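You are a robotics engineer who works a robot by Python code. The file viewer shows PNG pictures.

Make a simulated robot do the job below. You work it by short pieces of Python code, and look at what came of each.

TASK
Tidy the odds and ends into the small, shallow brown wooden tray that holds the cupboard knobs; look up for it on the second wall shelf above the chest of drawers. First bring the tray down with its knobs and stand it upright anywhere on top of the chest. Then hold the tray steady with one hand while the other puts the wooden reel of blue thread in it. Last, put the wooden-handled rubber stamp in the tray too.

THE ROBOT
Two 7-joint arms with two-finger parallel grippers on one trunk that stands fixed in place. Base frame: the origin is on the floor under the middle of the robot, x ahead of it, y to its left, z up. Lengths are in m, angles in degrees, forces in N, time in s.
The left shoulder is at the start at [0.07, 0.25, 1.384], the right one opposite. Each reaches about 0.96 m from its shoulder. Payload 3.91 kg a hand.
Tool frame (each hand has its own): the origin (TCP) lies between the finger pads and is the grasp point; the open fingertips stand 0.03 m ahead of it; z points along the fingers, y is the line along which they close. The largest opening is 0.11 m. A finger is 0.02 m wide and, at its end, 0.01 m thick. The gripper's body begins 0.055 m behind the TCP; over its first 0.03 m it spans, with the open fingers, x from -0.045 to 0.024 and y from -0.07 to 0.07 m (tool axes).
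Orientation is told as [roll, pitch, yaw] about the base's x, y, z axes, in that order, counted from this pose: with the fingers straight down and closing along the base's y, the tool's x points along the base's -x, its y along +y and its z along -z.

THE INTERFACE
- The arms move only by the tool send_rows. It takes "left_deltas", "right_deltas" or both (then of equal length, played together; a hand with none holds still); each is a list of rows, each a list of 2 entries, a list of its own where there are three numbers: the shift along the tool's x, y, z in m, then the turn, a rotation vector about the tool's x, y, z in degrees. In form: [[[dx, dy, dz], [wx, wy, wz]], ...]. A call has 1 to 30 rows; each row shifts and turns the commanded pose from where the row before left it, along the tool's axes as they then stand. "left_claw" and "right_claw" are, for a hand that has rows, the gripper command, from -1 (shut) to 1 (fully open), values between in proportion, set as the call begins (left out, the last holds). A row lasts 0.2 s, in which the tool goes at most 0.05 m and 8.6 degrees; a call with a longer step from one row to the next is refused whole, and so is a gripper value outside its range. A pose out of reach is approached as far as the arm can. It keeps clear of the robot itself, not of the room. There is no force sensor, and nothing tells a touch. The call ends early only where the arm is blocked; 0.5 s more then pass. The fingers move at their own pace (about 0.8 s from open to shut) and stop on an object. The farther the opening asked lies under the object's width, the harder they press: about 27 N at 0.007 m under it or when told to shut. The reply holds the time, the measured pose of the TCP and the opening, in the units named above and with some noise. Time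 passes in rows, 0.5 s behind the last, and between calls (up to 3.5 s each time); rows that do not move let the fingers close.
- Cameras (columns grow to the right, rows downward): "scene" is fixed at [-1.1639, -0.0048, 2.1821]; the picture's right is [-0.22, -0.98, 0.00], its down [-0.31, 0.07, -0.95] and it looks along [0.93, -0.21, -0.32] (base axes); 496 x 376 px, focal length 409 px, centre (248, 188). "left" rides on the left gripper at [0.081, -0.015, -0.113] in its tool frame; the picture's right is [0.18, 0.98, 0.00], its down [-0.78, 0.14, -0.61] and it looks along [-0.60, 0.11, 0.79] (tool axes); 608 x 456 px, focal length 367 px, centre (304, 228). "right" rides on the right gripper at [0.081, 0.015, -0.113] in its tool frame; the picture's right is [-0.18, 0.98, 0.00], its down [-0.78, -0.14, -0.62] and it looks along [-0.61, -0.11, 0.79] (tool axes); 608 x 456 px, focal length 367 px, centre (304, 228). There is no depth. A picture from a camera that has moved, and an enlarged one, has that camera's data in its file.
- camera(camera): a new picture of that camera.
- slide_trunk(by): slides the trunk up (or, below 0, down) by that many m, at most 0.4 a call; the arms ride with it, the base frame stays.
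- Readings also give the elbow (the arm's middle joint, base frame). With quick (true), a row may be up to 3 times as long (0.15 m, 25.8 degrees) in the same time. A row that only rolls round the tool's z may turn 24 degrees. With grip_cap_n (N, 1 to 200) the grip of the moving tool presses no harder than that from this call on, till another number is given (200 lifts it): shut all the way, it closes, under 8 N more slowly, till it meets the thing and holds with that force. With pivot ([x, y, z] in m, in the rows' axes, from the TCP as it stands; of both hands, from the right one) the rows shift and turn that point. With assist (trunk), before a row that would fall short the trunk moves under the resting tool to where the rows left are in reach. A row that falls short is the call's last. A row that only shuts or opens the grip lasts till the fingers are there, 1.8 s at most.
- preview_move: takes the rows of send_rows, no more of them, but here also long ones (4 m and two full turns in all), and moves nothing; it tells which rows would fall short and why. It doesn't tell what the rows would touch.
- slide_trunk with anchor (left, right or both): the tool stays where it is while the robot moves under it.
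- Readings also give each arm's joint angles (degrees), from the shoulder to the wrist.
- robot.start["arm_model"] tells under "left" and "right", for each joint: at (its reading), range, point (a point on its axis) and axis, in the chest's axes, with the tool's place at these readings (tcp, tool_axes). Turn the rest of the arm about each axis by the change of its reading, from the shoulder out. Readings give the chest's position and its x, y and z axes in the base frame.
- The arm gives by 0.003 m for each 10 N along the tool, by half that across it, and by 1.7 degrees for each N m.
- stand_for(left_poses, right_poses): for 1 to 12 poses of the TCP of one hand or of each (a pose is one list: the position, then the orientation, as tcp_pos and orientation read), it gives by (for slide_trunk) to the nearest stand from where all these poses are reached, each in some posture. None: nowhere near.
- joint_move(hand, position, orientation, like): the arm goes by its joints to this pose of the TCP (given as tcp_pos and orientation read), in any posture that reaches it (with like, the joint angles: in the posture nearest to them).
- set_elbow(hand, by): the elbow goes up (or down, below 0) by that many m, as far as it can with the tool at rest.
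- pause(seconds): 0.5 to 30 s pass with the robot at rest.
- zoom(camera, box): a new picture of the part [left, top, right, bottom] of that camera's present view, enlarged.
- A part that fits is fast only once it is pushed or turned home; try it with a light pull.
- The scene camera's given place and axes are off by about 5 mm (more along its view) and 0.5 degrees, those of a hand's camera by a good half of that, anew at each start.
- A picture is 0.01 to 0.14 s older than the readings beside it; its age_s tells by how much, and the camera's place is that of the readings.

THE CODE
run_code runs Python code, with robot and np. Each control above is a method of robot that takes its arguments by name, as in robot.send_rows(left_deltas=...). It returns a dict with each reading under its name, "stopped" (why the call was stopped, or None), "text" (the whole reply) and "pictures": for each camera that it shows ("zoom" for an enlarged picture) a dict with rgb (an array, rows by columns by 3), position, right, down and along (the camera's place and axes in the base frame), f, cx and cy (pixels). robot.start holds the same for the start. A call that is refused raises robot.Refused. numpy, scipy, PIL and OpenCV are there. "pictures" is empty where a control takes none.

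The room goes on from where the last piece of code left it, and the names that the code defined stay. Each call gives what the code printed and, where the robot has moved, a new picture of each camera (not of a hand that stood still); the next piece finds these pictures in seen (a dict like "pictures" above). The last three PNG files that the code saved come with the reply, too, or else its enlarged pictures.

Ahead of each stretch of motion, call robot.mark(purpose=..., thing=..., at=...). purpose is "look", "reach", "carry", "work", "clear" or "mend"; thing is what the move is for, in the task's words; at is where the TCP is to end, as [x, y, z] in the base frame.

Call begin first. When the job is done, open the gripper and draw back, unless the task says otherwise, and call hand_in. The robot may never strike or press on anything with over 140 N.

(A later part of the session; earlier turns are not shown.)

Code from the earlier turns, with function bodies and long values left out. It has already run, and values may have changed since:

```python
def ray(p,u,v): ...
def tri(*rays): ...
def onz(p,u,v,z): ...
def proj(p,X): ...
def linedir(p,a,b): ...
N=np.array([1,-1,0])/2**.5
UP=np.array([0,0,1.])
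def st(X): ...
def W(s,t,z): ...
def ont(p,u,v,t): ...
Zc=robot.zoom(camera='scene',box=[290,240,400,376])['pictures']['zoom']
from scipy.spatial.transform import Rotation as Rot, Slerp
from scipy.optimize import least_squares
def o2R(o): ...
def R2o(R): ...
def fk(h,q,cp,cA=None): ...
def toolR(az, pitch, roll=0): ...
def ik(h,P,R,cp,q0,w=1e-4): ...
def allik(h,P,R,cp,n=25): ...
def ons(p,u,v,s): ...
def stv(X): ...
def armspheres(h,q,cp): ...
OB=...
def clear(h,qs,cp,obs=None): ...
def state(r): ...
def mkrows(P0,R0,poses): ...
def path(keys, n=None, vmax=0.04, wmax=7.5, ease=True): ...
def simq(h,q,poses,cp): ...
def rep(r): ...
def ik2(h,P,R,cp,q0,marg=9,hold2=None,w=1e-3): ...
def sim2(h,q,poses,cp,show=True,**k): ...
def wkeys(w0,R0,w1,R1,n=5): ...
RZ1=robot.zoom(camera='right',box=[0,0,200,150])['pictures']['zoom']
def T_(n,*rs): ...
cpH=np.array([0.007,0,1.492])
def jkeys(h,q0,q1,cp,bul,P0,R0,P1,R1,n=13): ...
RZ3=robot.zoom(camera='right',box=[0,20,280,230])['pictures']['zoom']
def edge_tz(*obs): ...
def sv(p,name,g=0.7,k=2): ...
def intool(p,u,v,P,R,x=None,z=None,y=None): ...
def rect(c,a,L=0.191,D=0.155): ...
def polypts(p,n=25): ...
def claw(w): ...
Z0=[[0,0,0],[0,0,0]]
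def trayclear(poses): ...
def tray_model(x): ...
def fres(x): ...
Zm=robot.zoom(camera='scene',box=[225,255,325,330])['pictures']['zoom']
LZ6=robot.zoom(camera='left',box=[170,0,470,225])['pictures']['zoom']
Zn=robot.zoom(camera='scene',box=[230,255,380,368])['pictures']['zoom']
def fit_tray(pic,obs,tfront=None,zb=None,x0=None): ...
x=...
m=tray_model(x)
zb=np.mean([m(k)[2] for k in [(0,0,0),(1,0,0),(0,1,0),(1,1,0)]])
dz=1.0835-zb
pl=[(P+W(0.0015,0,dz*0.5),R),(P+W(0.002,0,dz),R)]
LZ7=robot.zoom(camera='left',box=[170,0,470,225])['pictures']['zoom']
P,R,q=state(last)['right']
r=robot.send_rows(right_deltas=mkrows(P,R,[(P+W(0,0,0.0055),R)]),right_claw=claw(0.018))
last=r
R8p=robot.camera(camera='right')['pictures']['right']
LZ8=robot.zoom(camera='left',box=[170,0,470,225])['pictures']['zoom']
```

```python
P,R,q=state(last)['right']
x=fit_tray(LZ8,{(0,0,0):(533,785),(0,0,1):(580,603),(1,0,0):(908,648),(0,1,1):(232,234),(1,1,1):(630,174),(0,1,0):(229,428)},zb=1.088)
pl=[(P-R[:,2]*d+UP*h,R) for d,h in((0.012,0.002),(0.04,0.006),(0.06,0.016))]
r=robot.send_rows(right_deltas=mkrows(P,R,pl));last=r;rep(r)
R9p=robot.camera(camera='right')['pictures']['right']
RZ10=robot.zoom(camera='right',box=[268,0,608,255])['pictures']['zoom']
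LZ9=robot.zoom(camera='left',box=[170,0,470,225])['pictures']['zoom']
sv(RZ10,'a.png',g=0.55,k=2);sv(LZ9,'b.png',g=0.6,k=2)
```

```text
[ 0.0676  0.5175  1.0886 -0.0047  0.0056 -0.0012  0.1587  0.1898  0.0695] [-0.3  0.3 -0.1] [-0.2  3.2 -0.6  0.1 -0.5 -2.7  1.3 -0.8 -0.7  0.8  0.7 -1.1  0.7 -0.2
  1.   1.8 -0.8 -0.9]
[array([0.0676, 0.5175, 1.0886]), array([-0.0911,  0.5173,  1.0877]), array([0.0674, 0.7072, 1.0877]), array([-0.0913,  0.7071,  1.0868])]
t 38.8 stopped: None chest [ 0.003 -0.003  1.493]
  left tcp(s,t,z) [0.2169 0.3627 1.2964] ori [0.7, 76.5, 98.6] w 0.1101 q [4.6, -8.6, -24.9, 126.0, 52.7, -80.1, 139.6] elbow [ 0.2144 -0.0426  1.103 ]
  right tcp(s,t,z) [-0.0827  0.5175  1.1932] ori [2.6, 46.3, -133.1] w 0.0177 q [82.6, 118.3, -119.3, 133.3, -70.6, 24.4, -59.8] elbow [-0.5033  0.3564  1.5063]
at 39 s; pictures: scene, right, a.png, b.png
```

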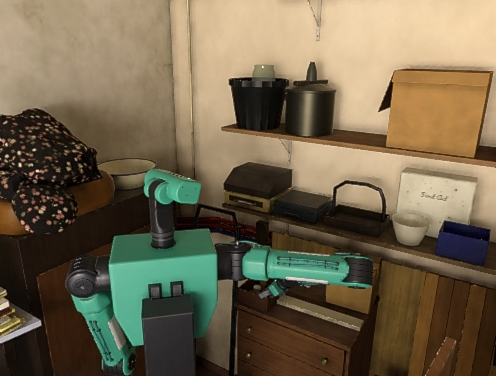

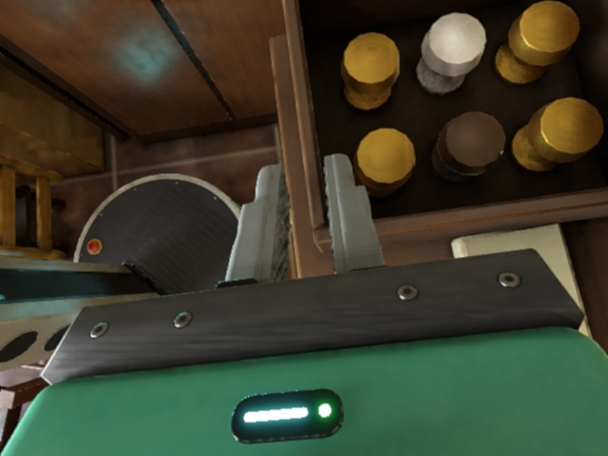

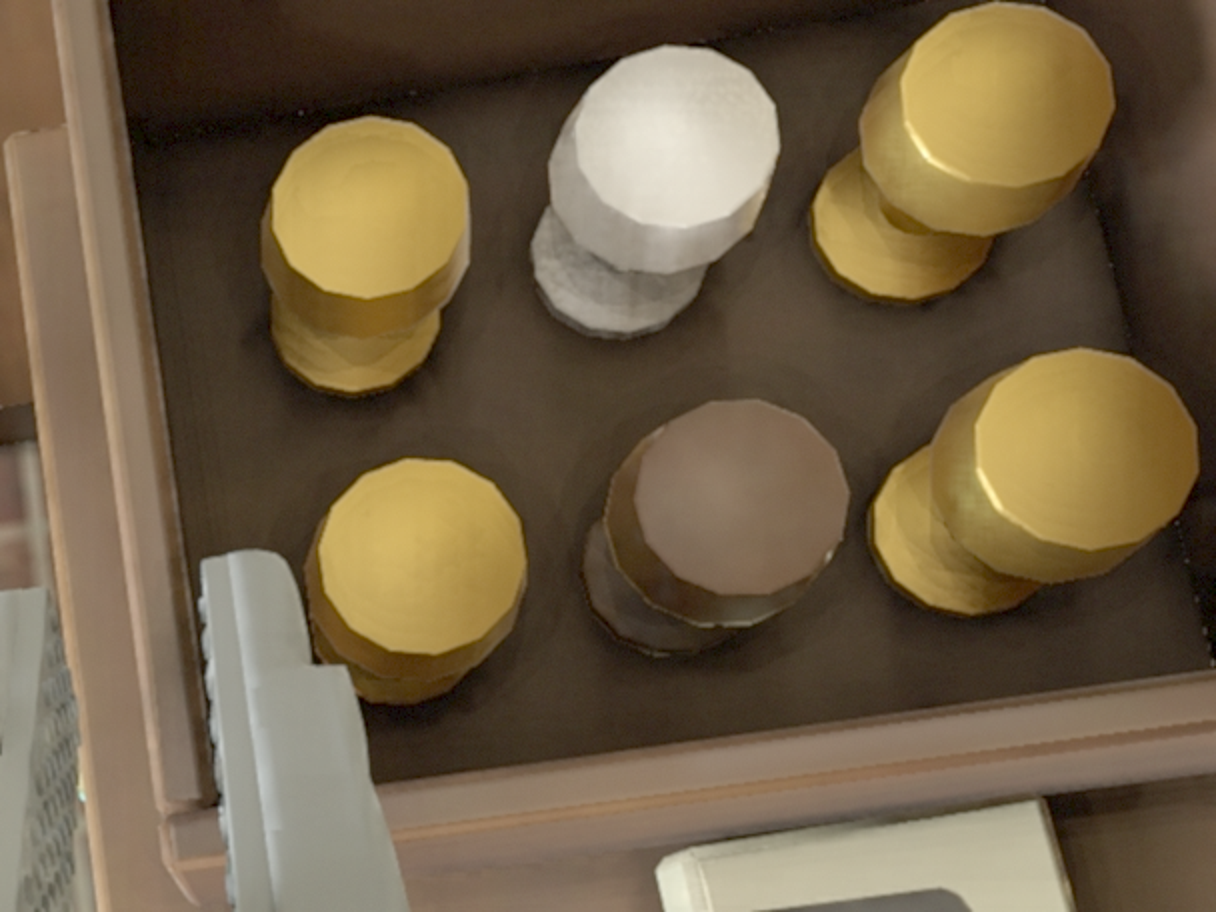

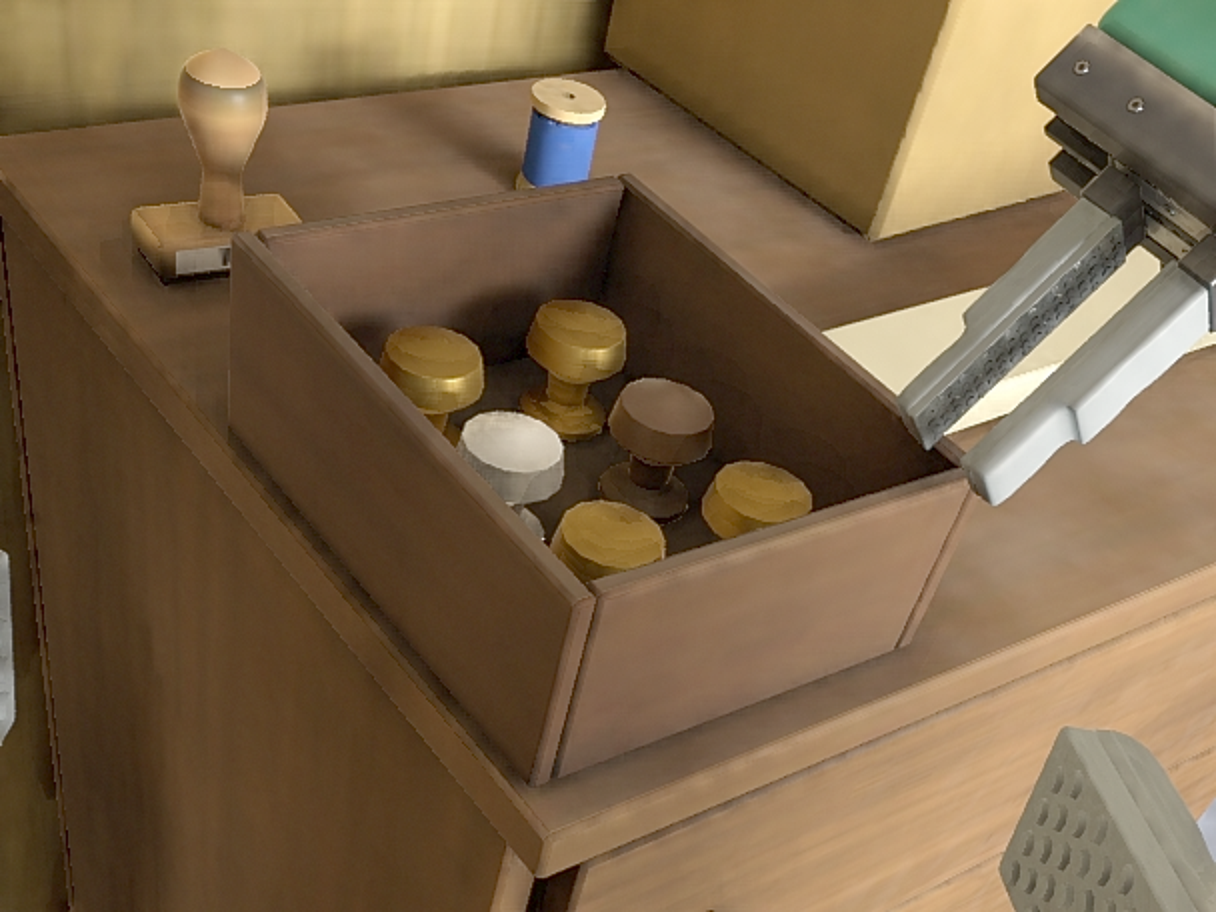

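```python
KN=[]
for n,a_,b_ in [('FL',(368,208),(610,527)),('ML',(677,137),(512,440)),('BL',(1007,97),(432,351)),('FR',(423,556),(758,487)),('MR',(742,497),(661,404)),('BR',(1087,450),(578,323))]:
    KN.append(T_(n,ray(RZ10,a_[0]/2,a_[1]/2),ray(LZ9,b_[0]/2,b_[1]/2)))
T_('tray front-right top',ray(RZ10,163/2,868/2),ray(LZ9,972/2,472/2))
zk=np.mean([k[2] for k in KN])
print('R only',[st(onz(RZ10,u/2,v/2,zk))[:2] for u,v in [(368,208),(677,137),(1007,97),(423,556),(742,497),(1087,450)]])
print('top dia',np.linalg.norm(onz(RZ10,320/2,548/2,zk)-onz(RZ10,526/2,564/2,zk)),'max dia',np.linalg.norm(onz(RZ10,305/2,585/2,zk-0.011)-onz(RZ10,524/2,590/2,zk-0.011)))
print('stamp base',[st(onz(RZ3,*uv,1.104)) for uv in [(372,57),(416,67),(408,160),(364,152)]],[st(onz(RZ1,*uv,1.104)) for uv in [(141,127),(300,218),(269,284),(119,189)]])
print('reel dia',np.linalg.norm(onz(RZ3,415,333,1.131)-onz(RZ3,417,376,1.131)),np.linalg.norm(onz(LZ9,532/2,92/2,1.131)-onz(LZ9,606/2,102/2,1.131)))
PR,RR,qR=state(last)['right'];PL,RL,qL=state(last)['left']
Rreel=toolR(-25,55);Preel=W(-0.147,0.82,1.135);Prpre=Preel-Rreel[:,2]*0.085
plR=path([(PR,RR),(W(-0.12,0.64,1.225),toolR(10,50)),(Prpre,Rreel)],vmax=0.04,wmax=7.5)
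qs=sim2('right',qR,plR,cpH);print(clear('right',qs,cpH))
Rst=toolR(-135,42);Pst=W(0.034,0.521,1.152);Pspre=Pst-Rst[:,2]*0.06
plL=path([(PL,RL),(W(0.14,0.47,1.255),toolR(-115,30)),(Pspre,Rst)],n=len(plR))
qs=sim2('left',qL,plL+[(Pst,Rst)],cpH);print(clear('left',qs,cpH))
print(robot.preview_move(right_deltas=mkrows(PR,RR,plR),left_deltas=mkrows(PL,RL,plL))['text'])
```

```text
FL [0.0147 0.5657 1.1321] [0.0005 0.0005]
ML [0.0179 0.6148 1.1314] [0.0001 0.0001]
BL [0.0158 0.6653 1.1311] [0.0007 0.0007]
FR [-0.0443  0.5649  1.1321] [0.0001 0.0001]
MR [-0.0421  0.6136  1.1316] [0.0003 0.0003]
BR [-0.0429  0.6634  1.1319] [0.0004 0.0004]
tray front-right top [-0.0887  0.5212  1.1558] [0.0008 0.0008]
R only [array([0.0146, 0.5654]), array([0.0177, 0.6146]), array([0.0149, 0.6641]), array([-0.0441,  0.565 ]), array([-0.0423,  0.6133]), array([-0.0431,  0.6631])]
top dia 0.031249845571506615 max dia 0.034884860172476786
stamp base [array([0.0479, 0.7937, 1.104 ]), array([0.0476, 0.8255, 1.104 ]), array([-0.0134,  0.8221,  1.104 ]), array([-0.0117,  0.7894,  1.104 ])] [array([-0.0051,  0.7926,  1.104 ]), array([0.0574, 0.7916, 1.104 ]), array([0.0542, 0.8271, 1.104 ]), array([-0.0075,  0.8227,  1.104 ])]
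reel dia 0.0331592267561527 0.03227005113478711
[  81.  119. -117.  133.  -72.   24.  -55.] el [-0.504  0.357  1.51 ] wr [-0.222  0.518  1.332] tcp [-0.086  0.53   1.199] 
[  78.  119. -112.  132.  -78.   22.  -42.] el [-0.503  0.359  1.521] wr [-0.224  0.527  1.344] tcp [-0.094  0.554  1.209] 
[  76.  119. -109.  132.  -86.   22.  -28.] el [-0.502  0.361  1.527] wr [-0.224  0.538  1.355] tcp [-0.101  0.578  1.217] 
[  77.  118. -107.  130.  -95.   24.  -13.] el [-0.501  0.364  1.524] wr [-0.224  0.549  1.363] tcp [-0.108  0.603  1.222] 
[  80.  117. -107.  129. -103.   27.   -0.] el [-0.5    0.368  1.516] wr [-0.222  0.563  1.369] tcp [-0.116  0.628  1.225] 
[  82.  116. -107.  127. -109.   30.   11.] el [-0.498  0.376  1.508] wr [-0.219  0.578  1.372] tcp [-0.124  0.654  1.225] 
[  85.  115. -108.  124. -114.   33.   21.] el [-0.493  0.386  1.5  ] wr [-0.216  0.596  1.372] tcp [-0.133  0.68   1.223] 
[  86.  112. -108.  121. -118.   36.   29.] el [-0.487  0.4    1.494] wr [-0.212  0.615  1.371] tcp [-0.141  0.706  1.22 ] 
[  88.  110. -109.  117. -121.   39.   37.] el [-0.479  0.416  1.49 ] wr [-0.208  0.637  1.368] tcp [-0.15   0.734  1.216] 
[  89.  107. -110.  113. -124.   42.   44.] el [-0.469  0.434  1.487] wr [-0.203  0.66   1.363] tcp [-0.159  0.762  1.209] 
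[  89.  105. -110.  111. -124.   43.   47.] el [-0.464  0.443  1.487] wr [-0.201  0.672  1.36 ] tcp [-0.164  0.774  1.205] 
{'chest': (0.081, 0, 'tip'), 'shelf1': (0.016, 9, 'cam'), 'cbox': (0.002, 10, 'body')}
[  7.  -9. -26. 123.  53. -82. 139.] el [ 0.224 -0.028  1.104] wr [0.329 0.233 1.344] tcp [0.211 0.374 1.295] 
[ 11. -10. -28. 119.  55. -84. 138.] el [ 0.239 -0.004  1.111] wr [0.328 0.265 1.349] tcp [0.2   0.393 1.292] 
[ 15. -11. -30. 113.  56. -87. 136.] el [0.252 0.019 1.12 ] wr [0.325 0.298 1.352] tcp [0.188 0.412 1.286] 
[ 19. -12. -32. 108.  58. -89. 134.] el [0.261 0.041 1.13 ] wr [0.32  0.33  1.353] tcp [0.175 0.429 1.279] 
[ 22. -13. -33. 102.  59. -91. 132.] el [0.269 0.062 1.141] wr [0.312 0.363 1.353] tcp [0.162 0.446 1.27 ] 
[ 26. -14. -36.  96.  62. -92. 129.] el [0.282 0.082 1.154] wr [0.302 0.396 1.351] tcp [0.148 0.461 1.261] 
[ 31. -14. -40.  90.  65. -91. 127.] el [0.3   0.102 1.171] wr [0.288 0.426 1.349] tcp [0.134 0.476 1.25 ] 
[ 36. -14. -46.  84.  68. -89. 124.] el [0.317 0.121 1.19 ] wr [0.271 0.455 1.344] tcp [0.118 0.49  1.237] 
[ 42. -14. -52.  77.  74. -87. 120.] el [0.334 0.143 1.214] wr [0.252 0.483 1.336] tcp [0.103 0.503 1.22 ] 
[ 49. -15. -62.  69.  82. -82. 116.] el [0.353 0.168 1.25 ] wr [0.23  0.509 1.325] tcp [0.086 0.516 1.201] 
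[ 54. -15. -70.  66.  89. -78. 114.] el [0.365 0.183 1.277] wr [0.22  0.521 1.319] tcp [0.079 0.521 1.192] 
[ 57. -17. -82.  61.  98. -67. 112.] el [0.355 0.197 1.292] wr [0.175 0.521 1.279] tcp [0.034 0.521 1.152] 
{'cupboard': (0.075, 10, 'upper'), 'board': (0.127, 10, 'upper'), 'board2': (0.086, 11, 'upper'), 'chest': (0.035, 11, 'tip')}
every row is in reach
at 39 s; pictures: scene
```

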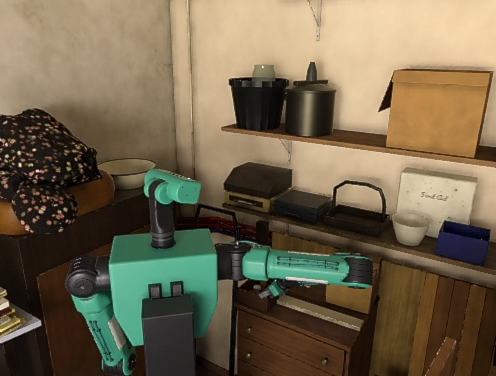

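```python
print('cbox top',st(ont(Zc,203,70,0.7268)))
OB['cbox']=[(-0.48,-0.268),(0.74,0.93),(1.09,1.29)];OB['shelf1']=[(-1.2,0.40),(0.79,1.1),(1.392,1.70)];OB['tray']=[(-0.091,0.068),(0.517,0.708),(1.09,1.157)]
PR,RR,qR=state(last)['right'];PL,RL,qL=state(last)['left']
Rreel=toolR(-35,68);Preel=W(-0.147,0.82,1.123)-Rreel[:,2]*0.03;Prpre=Preel+W(-0.007,-0.04,0.035)
plR=path([(PR,RR),(W(-0.115,0.60,1.215),toolR(18,53)),(W(-0.145,0.70,1.205),toolR(-15,62)),(Prpre,Rreel)],vmax=0.04,wmax=7.5)
qs=sim2('right',qR,plR+[(Preel,Rreel)],cpH);print(clear('right',qs,cpH))
Rst=toolR(-135,42);Pst=W(0.034,0.522,1.152);Pspre=Pst-Rst[:,2]*0.06
plL=path([(PL,RL),(W(0.14,0.47,1.255),toolR(-115,30)),(Pspre,Rst)],n=len(plR))
qs=sim2('left',qL,plL+[(Pst,Rst)],cpH,show=False);print(clear('left',qs,cpH))
rowsR=mkrows(PR,RR,plR);rowsL=mkrows(PL,RL,plL)
print(robot.preview_move(right_deltas=rowsR,left_deltas=rowsL)['text'])
```

```text
cbox top [-0.2658  0.7268  1.2793]
[  81.  119. -117.  133.  -73.   24.  -54.] el [-0.504  0.358  1.512] wr [-0.222  0.517  1.332] tcp [-0.087  0.528  1.198] 
[  77.  119. -112.  133.  -80.   23.  -40.] el [-0.502  0.36   1.523] wr [-0.223  0.524  1.344] tcp [-0.096  0.548  1.205] 
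[  76.  119. -109.  133.  -89.   24.  -26.] el [-0.502  0.361  1.527] wr [-0.222  0.532  1.355] tcp [-0.104  0.568  1.211] 
[  77.  118. -107.  132.  -97.   27.  -12.] el [-0.501  0.363  1.524] wr [-0.219  0.542  1.364] tcp [-0.111  0.589  1.214] 
[  79.  117. -107.  131. -104.   31.    0.] el [-0.5    0.368  1.518] wr [-0.216  0.553  1.368] tcp [-0.118  0.609  1.215] 
[  81.  116. -107.  129. -109.   34.   10.] el [-0.497  0.376  1.512] wr [-0.212  0.566  1.371] tcp [-0.125  0.629  1.214] 
[  82.  114. -107.  127. -112.   38.   19.] el [-0.493  0.387  1.507] wr [-0.207  0.58   1.372] tcp [-0.131  0.649  1.212] 
[  83.  112. -106.  125. -115.   42.   27.] el [-0.487  0.4    1.502] wr [-0.2    0.596  1.373] tcp [-0.137  0.669  1.21 ] 
[  84.  110. -106.  122. -117.   45.   34.] el [-0.48   0.415  1.499] wr [-0.193  0.614  1.373] tcp [-0.143  0.69   1.206] 
[  85.  107. -106.  119. -117.   49.   41.] el [-0.47   0.432  1.496] wr [-0.186  0.635  1.372] tcp [-0.148  0.712  1.203] 
[  85.  104. -106.  114. -116.   52.   46.] el [-0.459  0.45   1.494] wr [-0.179  0.66   1.369] tcp [-0.152  0.735  1.197] 
[  85.  101. -106.  109. -115.   54.   51.] el [-0.445  0.47   1.491] wr [-0.172  0.686  1.364] tcp [-0.155  0.758  1.189] 
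[  85.   99. -106.  107. -114.   55.   53.] el [-0.438  0.479  1.49 ] wr [-0.168  0.699  1.362] tcp [-0.156  0.769  1.186] 
[  83.   92. -109.   98. -112.   49.   51.] el [-0.408  0.512  1.486] wr [-0.161  0.739  1.327] tcp [-0.149  0.809  1.151] 
{'chest': (0.028, 13, 'tip'), 'shelf1': (0.028, 13, 'fore'), 'cbox': (0.031, 13, 'body'), 'tray': (0.013, 10, 'tip')}
{'cupboard': (0.073, 12, 'upper'), 'board': (0.127, 12, 'upper'), 'board2': (0.086, 13, 'upper'), 'chest': (0.035, 13, 'tip'), 'tray': (-0.012, 13, 'tip')}
every row is in reach
at 39 s; pictures: scene
```

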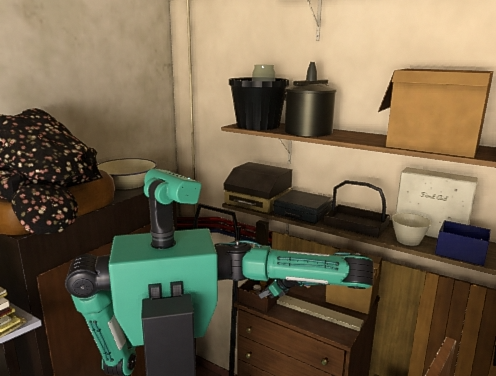

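```python
robot.mark(purpose='reach',thing='wooden reel of blue thread (right hand); tray wall (left hand)',at=Preel.round(3).tolist())
r=robot.send_rows(right_deltas=rowsR,left_deltas=rowsL,right_claw=claw(0.055),left_claw=claw(0.019));last=r;rep(r)
```

```text
t 43.5 stopped: None chest [ 0.005 -0.004  1.492]
  left tcp(s,t,z) [0.0817 0.5218 1.1915] ori [0.2, 47.8, 45.4] w 0.0187 q [50.2, -16.0, -63.4, 66.6, 82.3, -82.5, 114.1] elbow [0.3462 0.1749 1.2582]
  right tcp(s,t,z) [-0.1549  0.7715  1.1887] ori [0.1, 21.8, 145.3] w 0.0548 q [75.3, 98.6, -96.7, 107.4, -113.2, 54.5, 53.2] elbow [-0.4362  0.4801  1.5022]
at 44 s; pictures: scene, right, left
```

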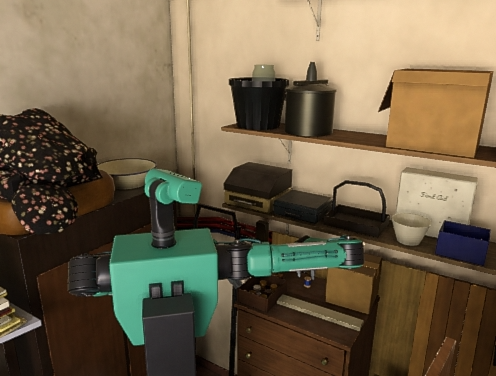

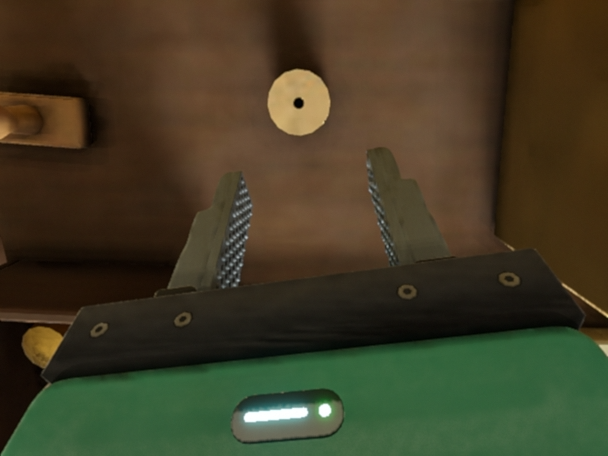

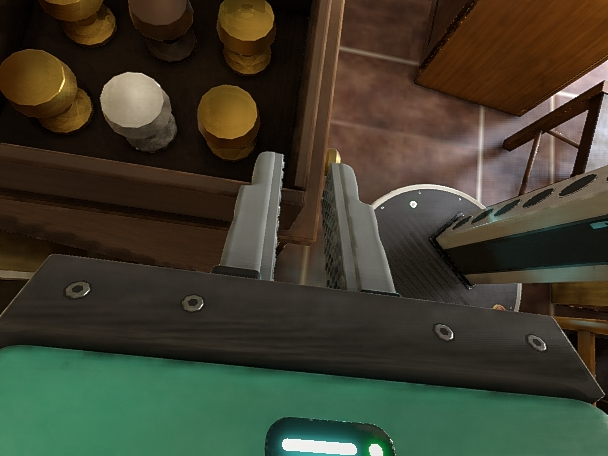

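```python
R10p=seen['right'];L5=seen['left']
RZ11=robot.zoom(camera='right',box=[220,40,420,190])['pictures']['zoom']
RZ12=robot.zoom(camera='right',box=[0,60,120,150])['pictures']['zoom']
LZ10=robot.zoom(camera='left',box=[180,60,400,225])['pictures']['zoom']
sv(RZ11,'a.png',g=0.6,k=1.5);sv(RZ12,'b.png',g=0.6,k=1);sv(LZ10,'c.png',g=0.55,k=2)
```

```text
at 44 s; pictures: a.png, b.png, c.png
```

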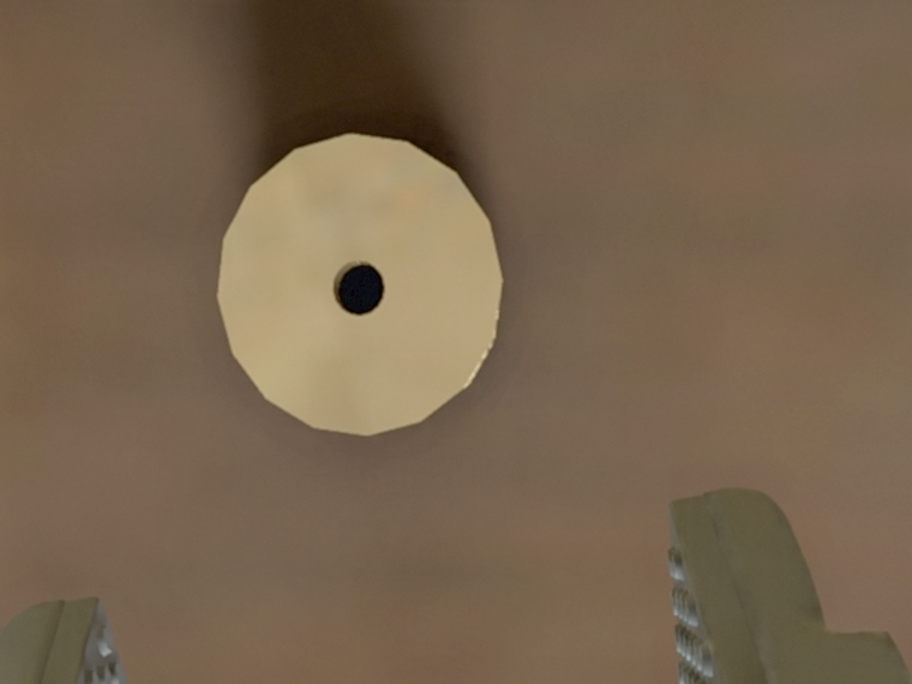

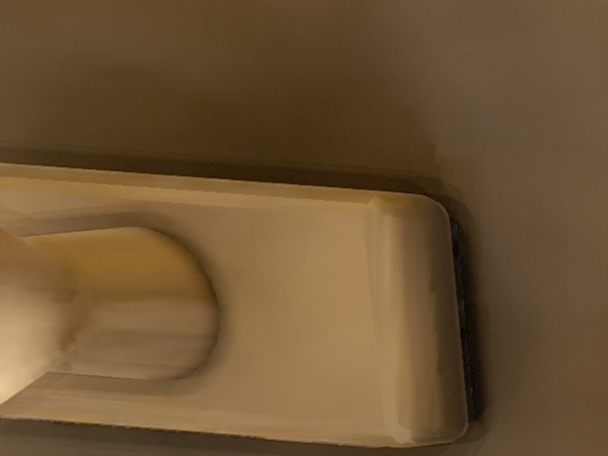

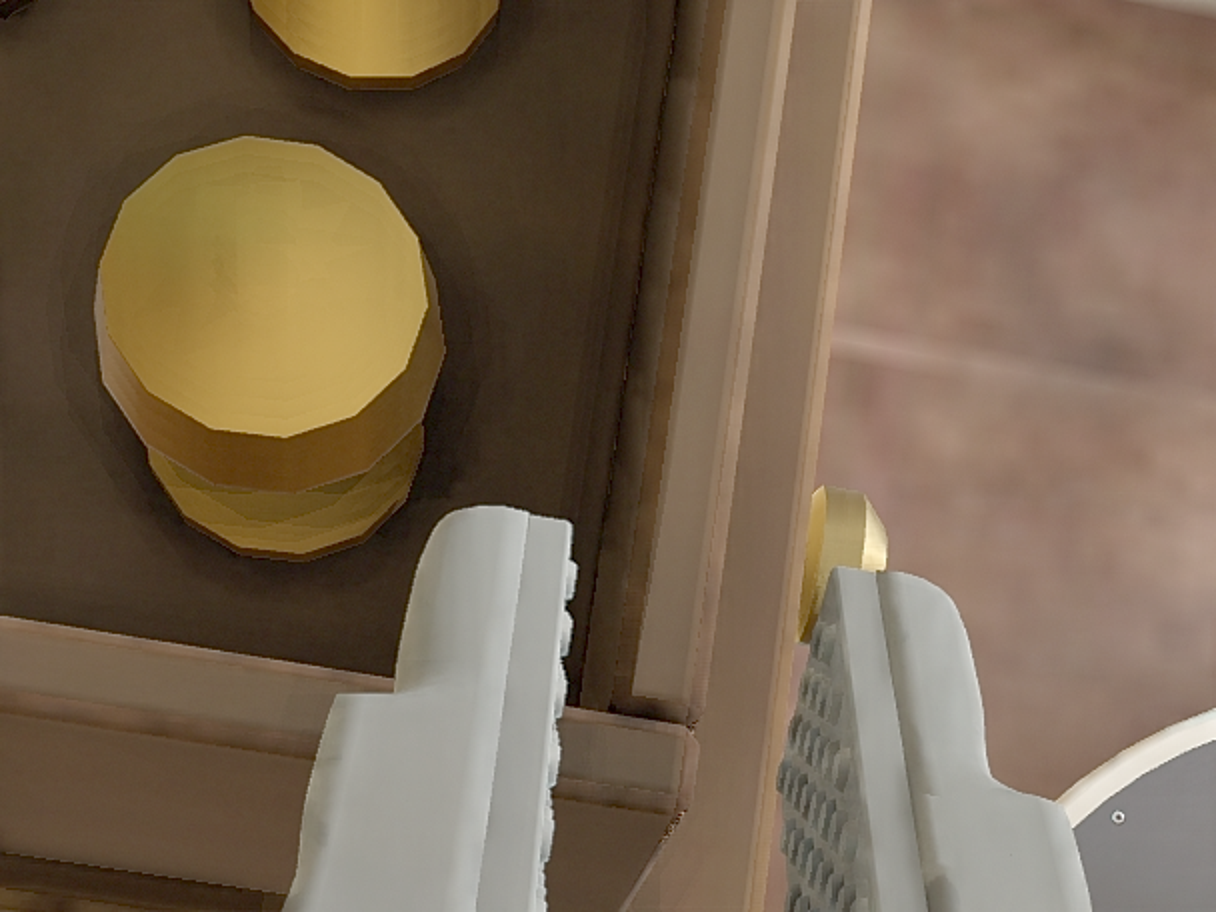

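```python
PR,RR,qR=state(last)['right'];PL,RL,qL=state(last)['left']
Xr=T_('reel top',ray(RZ11,360/1.5,286/1.5),ray(LZ9,569/2,96/2))
Xr2=T_('reel top',ray(RZ11,360/1.5,286/1.5),ray(RZ3,416,355))
print('dia',np.linalg.norm(onz(RZ11,217/1.5,295/1.5,Xr[2])-onz(RZ11,503/1.5,278/1.5,Xr[2])))
print('R tips',intool(RZ11,99/1.5,598/1.5,PR,RR,z=0.03),intool(RZ11,670/1.5,503/1.5,PR,RR,z=0.03))
print('L tips',intool(LZ10,572/2,521/2,PL,RL,z=0.03),intool(LZ10,833/2,568/2,PL,RL,z=0.03))
c=T_('tray fl top',ray(LZ10,688/2,812/2),ray(LZ9,580/2,603/2))
T_('FL knob',ray(LZ10,264/2,287/2),ray(LZ9,610/2,527/2))
zr=1.156
print('wall outer',st(onz(LZ10,705/2,700/2,zr)),st(onz(LZ10,795/2,0,zr)),'inner',st(onz(LZ10,622/2,700/2,zr)),st(onz(LZ10,710/2,0,zr)),'left wall',st(onz(LZ10,0,615/2,zr)),st(onz(LZ10,0,700/2,zr)))
print('stamp',[st(onz(RZ12,*uv,1.101)) for uv in [(0,163),(430,197),(440,445),(0,418)]],'end',st(onz(RZ12,458,320,1.092)))
print(stv(RL.T).round(3))
```

```text
reel top [-0.1477  0.8156  1.1301] [0.0004 0.0004]
reel top [-0.1476  0.8157  1.1362] [0.0011 0.0011]
dia 0.03156929202037588
R tips [ 0.0081 -0.0264  0.03  ] [0.0084 0.0286 0.03  ]
L tips [ 0.0098 -0.0103  0.03  ] [0.0094 0.0104 0.03  ]
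tray fl top [0.0686 0.5178 1.1585] [0.001 0.001]
FL knob [0.0167 0.5645 1.1339] [0.0002 0.0002]
wall outer [0.0586 0.5178 1.156 ] [-0.0103  0.5177  1.156 ] inner [0.0598 0.5251 1.156 ] [-0.0086  0.5256  1.156 ] left wall [0.0609 0.5782 1.156 ] [0.0682 0.5769 1.156 ]
stamp [array([0.0349, 0.8207, 1.101 ]), array([-0.0176,  0.8174,  1.101 ]), array([-0.0142,  0.7887,  1.101 ]), array([0.0418, 0.791 , 1.101 ])] end [-0.013   0.8033  1.092 ]
[[-0.672  0.005  0.741]
 [-0.004 -1.     0.002]
 [-0.741  0.002 -0.672]]
at 44 s; pictures: none, as the robot has not moved
```

```python
Xreel=W(-0.1463,0.8163,1.130)
Preel=Xreel+UP*(-0.009)-Rreel[:,2]*0.03
plR=path([(PR,RR),(Preel+W(-0.002,-0.012,0.02),Rreel),(Preel,Rreel)],n=4)
Pst=W(0.034,0.5215,1.152)
plL=path([(PL,RL),(Pst,Rst)],n=4)
r=robot.send_rows(right_deltas=mkrows(PR,RR,plR),left_deltas=mkrows(PL,RL,plL));last=r;rep(r);print(st(Preel))
```

```text
t 44.8 stopped: None chest [0.002 0.    1.494]
  left tcp(s,t,z) [0.0324 0.5192 1.1534] ori [-0.2, 47.9, 44.6] w 0.0187 q [51.3, -18.6, -73.2, 61.7, 87.2, -73.6, 112.5] elbow [0.332  0.1852 1.2653]
  right tcp(s,t,z) [-0.1503  0.8026  1.1588] ori [1.2, 22.8, 144.7] w 0.0549 q [73.4, 92.9, -98.5, 99.6, -114.6, 50.7, 54.3] elbow [-0.4108  0.5049  1.4919]
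[-0.1483  0.8052  1.1488]
at 45 s; pictures: scene, right, left
```

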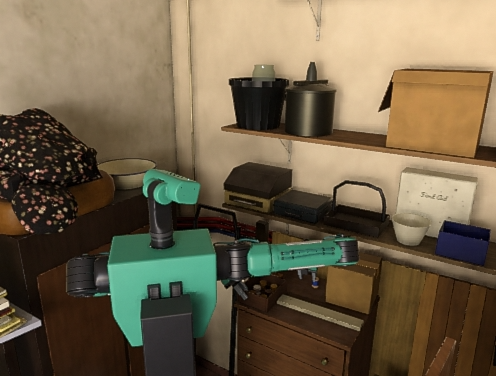

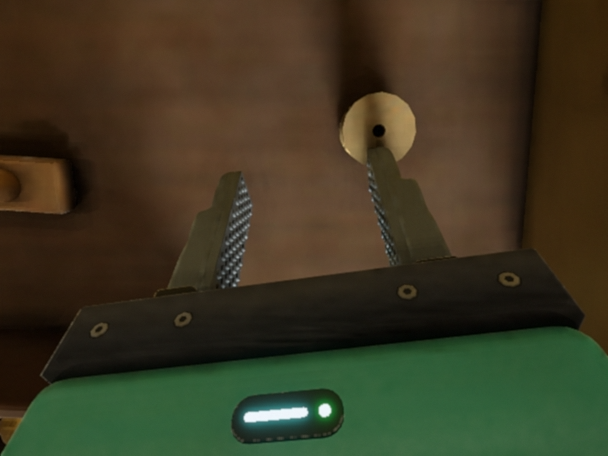

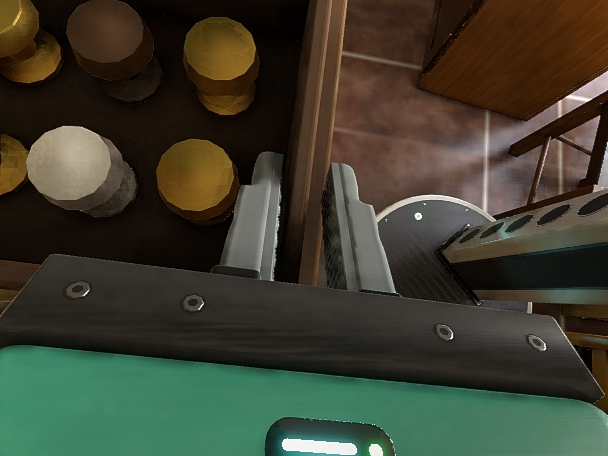

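```python
R11p=seen['right'];L6=seen['left']
print([st(p[0]) for p in plR]);print(mkrows(PR,RR,plR));print(last['text'])
RZ13=robot.zoom(camera='right',box=[280,60,480,210])['pictures']['zoom']
Zo=robot.zoom(camera='scene',box=[275,255,355,315])['pictures']['zoom']
print('reel now',st(onz(R11p,378,130,1.13)),'before',st(onz(R10p,299,102,1.13)),'stamp end now',st(onz(R11p,70,185,1.095)),'before',st(onz(R10p,87,123,1.095)))
sv(RZ13,'a.png',g=0.6,k=1.5);sv(Zo,'b.png',g=0.6,k=2)
```

```text
[array([-0.1531,  0.7792,  1.183 ]), array([-0.1505,  0.7918,  1.1706]), array([-0.1488,  0.8017,  1.156 ]), array([-0.1483,  0.8052,  1.1488])]
[[[0.00526, -0.00033, 0.00825], [-0.004, 0.064, 0.089]], [[0.00727, -0.00035, 0.01623], [-0.007, 0.12, 0.167]], [[0.00388, -0.0, 0.01736], [-0.001, 0.016, 0.023]], [[0.00063, 0.0001, 0.00799], [0.0, 0.0, 0.0]]]
time: 44.8
left_tcp_pos: [0.39, -0.3442, 1.1534]
left_orientation: [-0.2, 47.9, 44.6]
left_width: 0.0187
left_joint angles: [51.3, -18.6, -73.2, 61.7, 87.2, -73.6, 112.5]
left_elbow: [0.3657, 0.1038, 1.2653]
right_tcp_pos: [0.4612, -0.6738, 1.1588]
right_orientation: [1.2, 22.8, 144.7]
right_width: 0.0549
right_joint angles: [73.4, 92.9, -98.5, 99.6, -114.6, 50.7, 54.3]
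right_elbow: [0.0665, -0.6475, 1.4919]
left joints allow a turn about the tool's z of: [280.0, -60.0]
right joints allow a turn about the tool's z of: [120.0, -220.0]
trunk travel left (down, up): [-0.928, 0.012]
chest position: [0.0015, 0.0003, 1.4938]
chest axes: [[1.0, -0.0002, -0.0004], [0.0002, 1.0, -0.0001], [0.0004, 0.0001, 1.0]]
reel now [-0.1793  0.8345  1.13  ] before [-0.148   0.8157  1.13  ] stamp end now [-0.0143  0.8049  1.095 ] before [-0.0128  0.8034  1.095 ]
at 45 s; pictures: a.png, b.png
```

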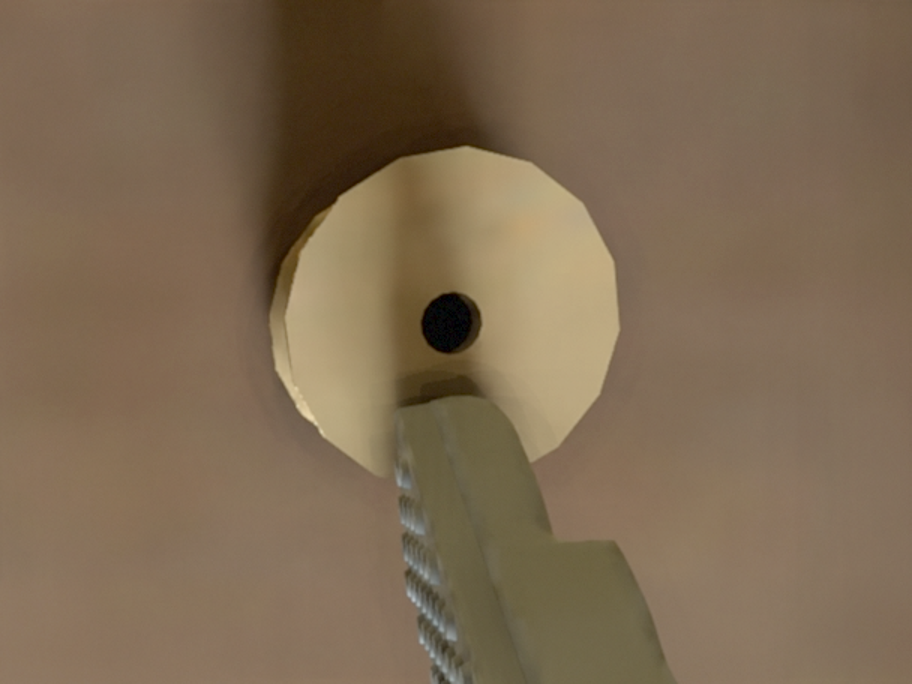

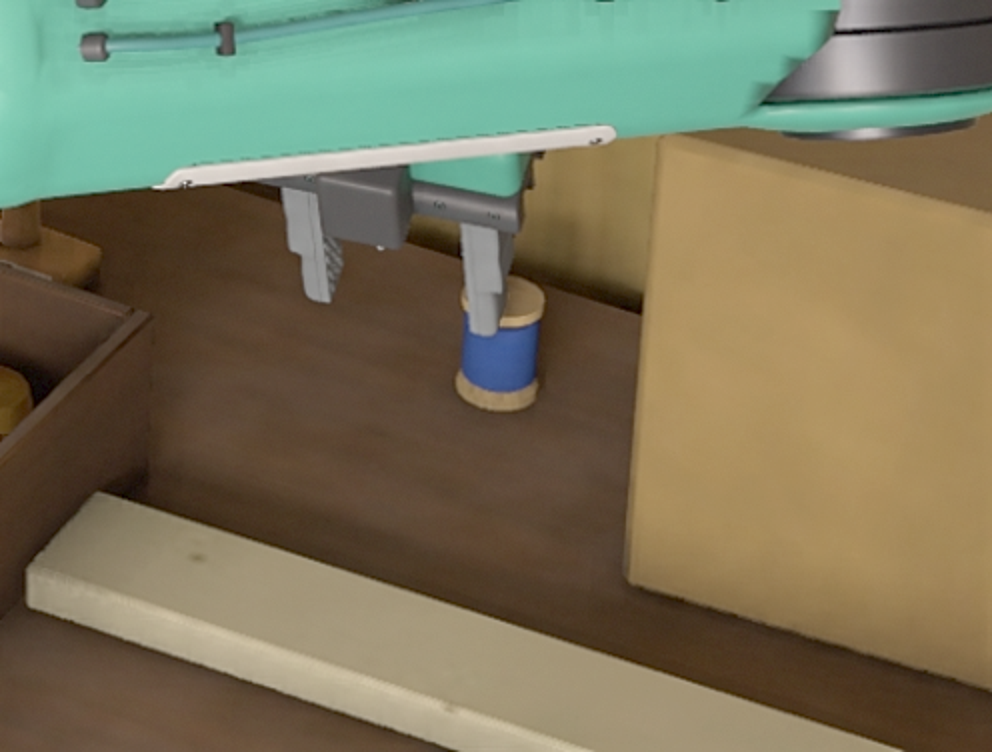

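```python
PRm,RRm,qR=state(last)['right']
Rreel2=toolR(-40,64);Xn=W(-0.178,0.835,1.130)
Pg2=Xn+UP*(-0.009)-Rreel2[:,2]*0.03
Ph=Pg2+W(0,-0.02,0.025)
sl=Slerp([0,1],Rot.from_matrix([Rreel,Rreel2]))
pl=[(Preel+UP*0.015,Rreel),(Preel+W(-0.006,-0.002,0.026),sl(0.3).as_matrix()),(Ph+W(0.008,0,0.001),sl(0.8).as_matrix()),(Ph,Rreel2)]
qs=sim2('right',qR,pl+[(Pg2,Rreel2)],cpH);print(clear('right',qs,cpH))
robot.mark(purpose='mend',thing='wooden reel of blue thread',at=Pg2.round(3).tolist())
r=robot.send_rows(right_deltas=mkrows(Preel,Rreel,pl));last=r;rep(r);print(st(Ph))
RZ14=robot.zoom(camera='right',box=[200,40,420,205])['pictures']['zoom'];sv(RZ14,'a.png',g=0.6,k=1.5)
```

```text
[  74.   93.  -98.   99. -112.   51.   51.] el [-0.412  0.508  1.491] wr [-0.161  0.735  1.34 ] tcp [-0.148  0.805  1.164] 
[  74.   95.  -97.  101. -113.   52.   53.] el [-0.419  0.501  1.494] wr [-0.165  0.729  1.349] tcp [-0.154  0.803  1.175] 
[  74.   97.  -98.  102. -116.   50.   57.] el [-0.427  0.491  1.497] wr [-0.18   0.721  1.346] tcp [-0.171  0.802  1.174] 
[  74.   98.  -99.  102. -117.   49.   58.] el [-0.431  0.487  1.499] wr [-0.186  0.719  1.344] tcp [-0.179  0.802  1.173] 
[  72.   94. -100.   97. -117.   45.   58.] el [-0.415  0.504  1.492] wr [-0.186  0.739  1.319] tcp [-0.179  0.822  1.148] 
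{'chest': (0.026, 4, 'tip'), 'shelf1': (0.019, 1, 'fore'), 'cbox': (0.007, 4, 'body'), 'tray': (0.045, 0, 'body')}
t 46.7 stopped: None chest [ 0.004 -0.005  1.492]
  left tcp(s,t,z) [0.0332 0.522  1.1532] ori [-0.1, 47.9, 44.7] w 0.0187 q [51.2, -18.3, -73.2, 62.3, 87.0, -73.5, 112.8] elbow [0.3311 0.1852 1.2646]
  right tcp(s,t,z) [-0.1795  0.8035  1.1729] ori [0.0, 26.3, 140.0] w 0.0549 q [72.9, 97.7, -97.7, 102.7, -118.3, 49.1, 59.4] elbow [-0.4331  0.4837  1.499 ]
[-0.1791  0.8019  1.173 ]
at 47 s; pictures: scene, right, a.png
```

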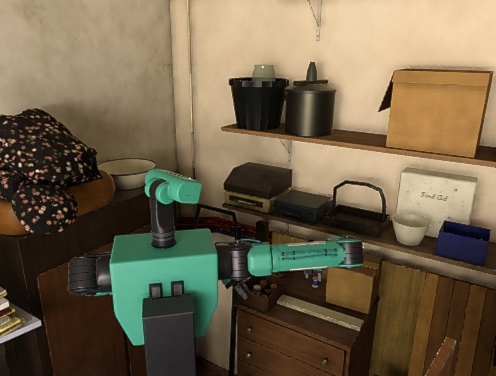

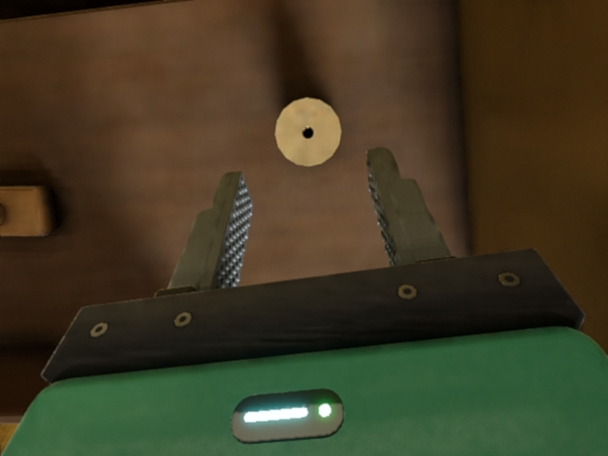

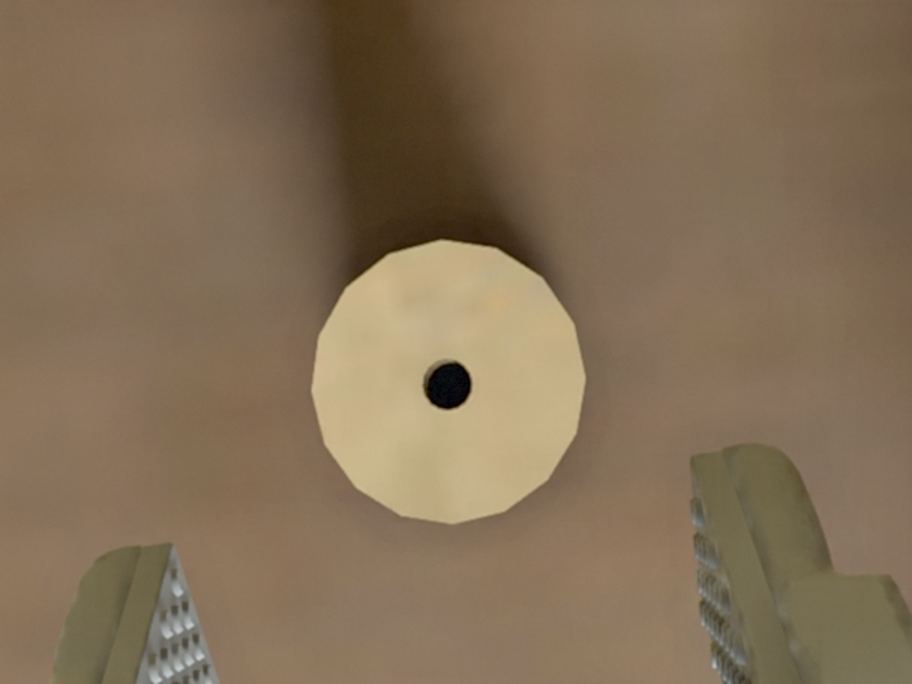

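```python
PR,RR,qR=state(last)['right']
Xc=onz(RZ14,448/1.5,383/1.5,1.130)-RR[:,1]*0.0012+RR[:,0]*0.001;print(st(Xc),'box',st(onz(seen['right'],468,200,1.087)),st(onz(seen['right'],458,20,1.087)))
Pg2=Xc;Pg2[2]=1.130-0.0095;Pg2=Pg2-Rreel2[:,2]*0.03
pl=path([(PR,RR),(Pg2+W(0,-0.006,0.012),Rreel2),(Pg2,Rreel2)],n=3)
robot.mark(purpose='reach',thing='wooden reel of blue thread (left hand steadies the tray)',at=Pg2.round(3).tolist())
r=robot.send_rows(right_deltas=mkrows(PR,RR,pl),left_deltas=[Z0]*3,left_claw=-1);last=r;rep(r);print(st(Pg2))
L7=robot.camera(camera='left')['pictures']['left'];sv(L7,'a.png',g=0.6,k=1)
```

```text
[-0.1791  0.8366  1.1304] box [-0.2687  0.7921  1.087 ] [-0.2621  0.8897  1.087 ]
t 47.8 stopped: None chest [ 0.004 -0.005  1.492]
  left tcp(s,t,z) [0.0334 0.5216 1.1536] ori [0.0, 47.9, 44.8] w 0.0078 q [51.2, -18.3, -73.1, 62.3, 87.1, -73.6, 112.8] elbow [0.3311 0.1852 1.2646]
  right tcp(s,t,z) [-0.18    0.8193  1.1466] ori [0.2, 25.6, 140.2] w 0.0549 q [71.1, 94.4, -98.9, 97.5, -117.5, 45.9, 58.6] elbow [-0.4166  0.4994  1.4946]
[-0.1802  0.8235  1.1475]
at 48 s; pictures: scene, right, left, a.png
```

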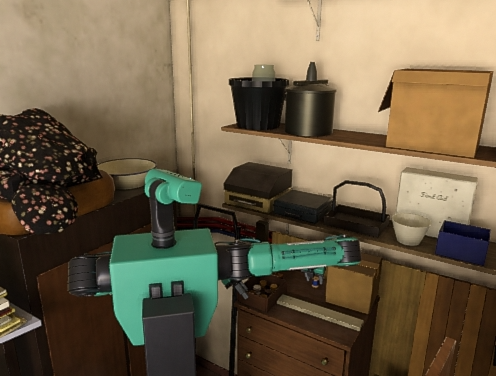

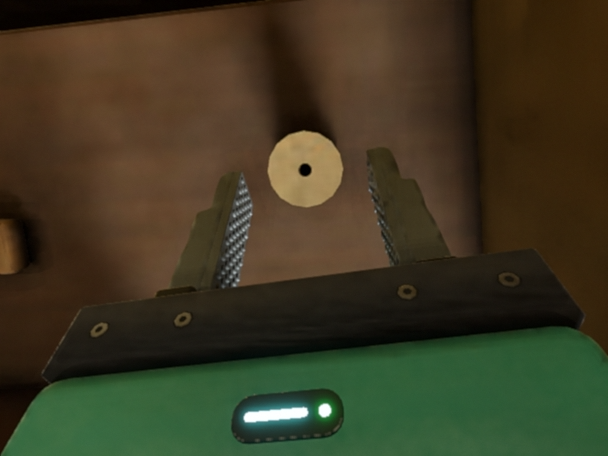

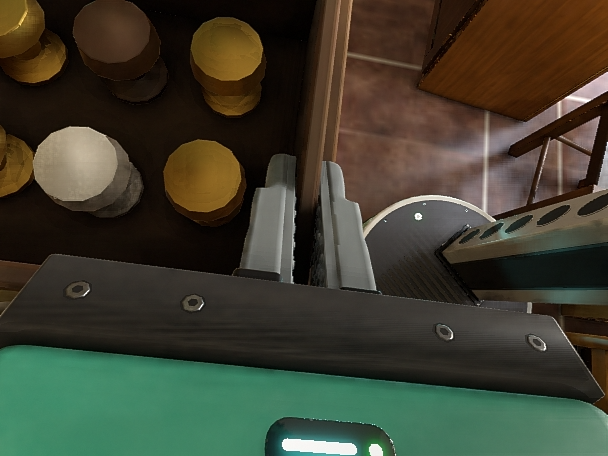

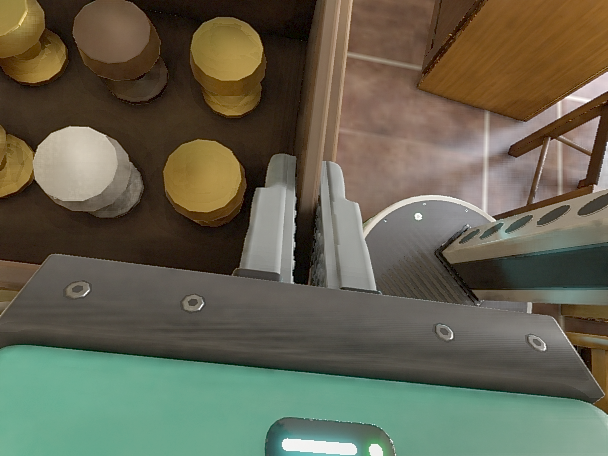

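```python
PR,RR,qR=state(last)['right']
Xc=onz(seen['right'],305,169,1.130)-RR[:,1]*0.0012+RR[:,0]*0.001;print(st(Xc))
tip=PR+RR[:,2]*0.03;d=Xc-tip;d[2]=0;d+=N*0.001;print(st(d))
r=robot.send_rows(right_deltas=mkrows(PR,RR,[(PR+d,RR)]));last=r
r=robot.send_rows(right_deltas=[Z0],right_claw=-1,grip_cap_n=15);last=r;rep(r)
PR,RR,qR=state(last)['right'];Pgrip=PR.copy();Rgrip=RR.copy()
RZ15=robot.zoom(camera='right',box=[200,80,420,245])['pictures']['zoom'];sv(RZ15,'a.png',g=0.6,k=1.5)
Zp=robot.zoom(camera='scene',box=[275,255,355,315])['pictures']['zoom'];sv(Zp,'b.png',g=0.6,k=1.5)
```

```text
[-0.1793  0.8383  1.1304]
[-0.0004  0.007   0.    ]
t 49.8 stopped: None chest [ 0.004 -0.004  1.493]
  left tcp(s,t,z) [0.0334 0.5216 1.1536] ori [0.0, 47.9, 44.8] w 0.0078 q [51.2, -18.3, -73.1, 62.2, 87.1, -73.6, 112.8] elbow [0.3311 0.1852 1.2646]
  right tcp(s,t,z) [-0.1817  0.8278  1.1451] ori [0.0, 25.7, 139.9] w 0.0297 q [71.0, 93.8, -98.7, 96.0, -116.4, 45.4, 57.4] elbow [-0.4202  0.5047  1.4924]
at 50 s; pictures: scene, right, a.png, b.png
```

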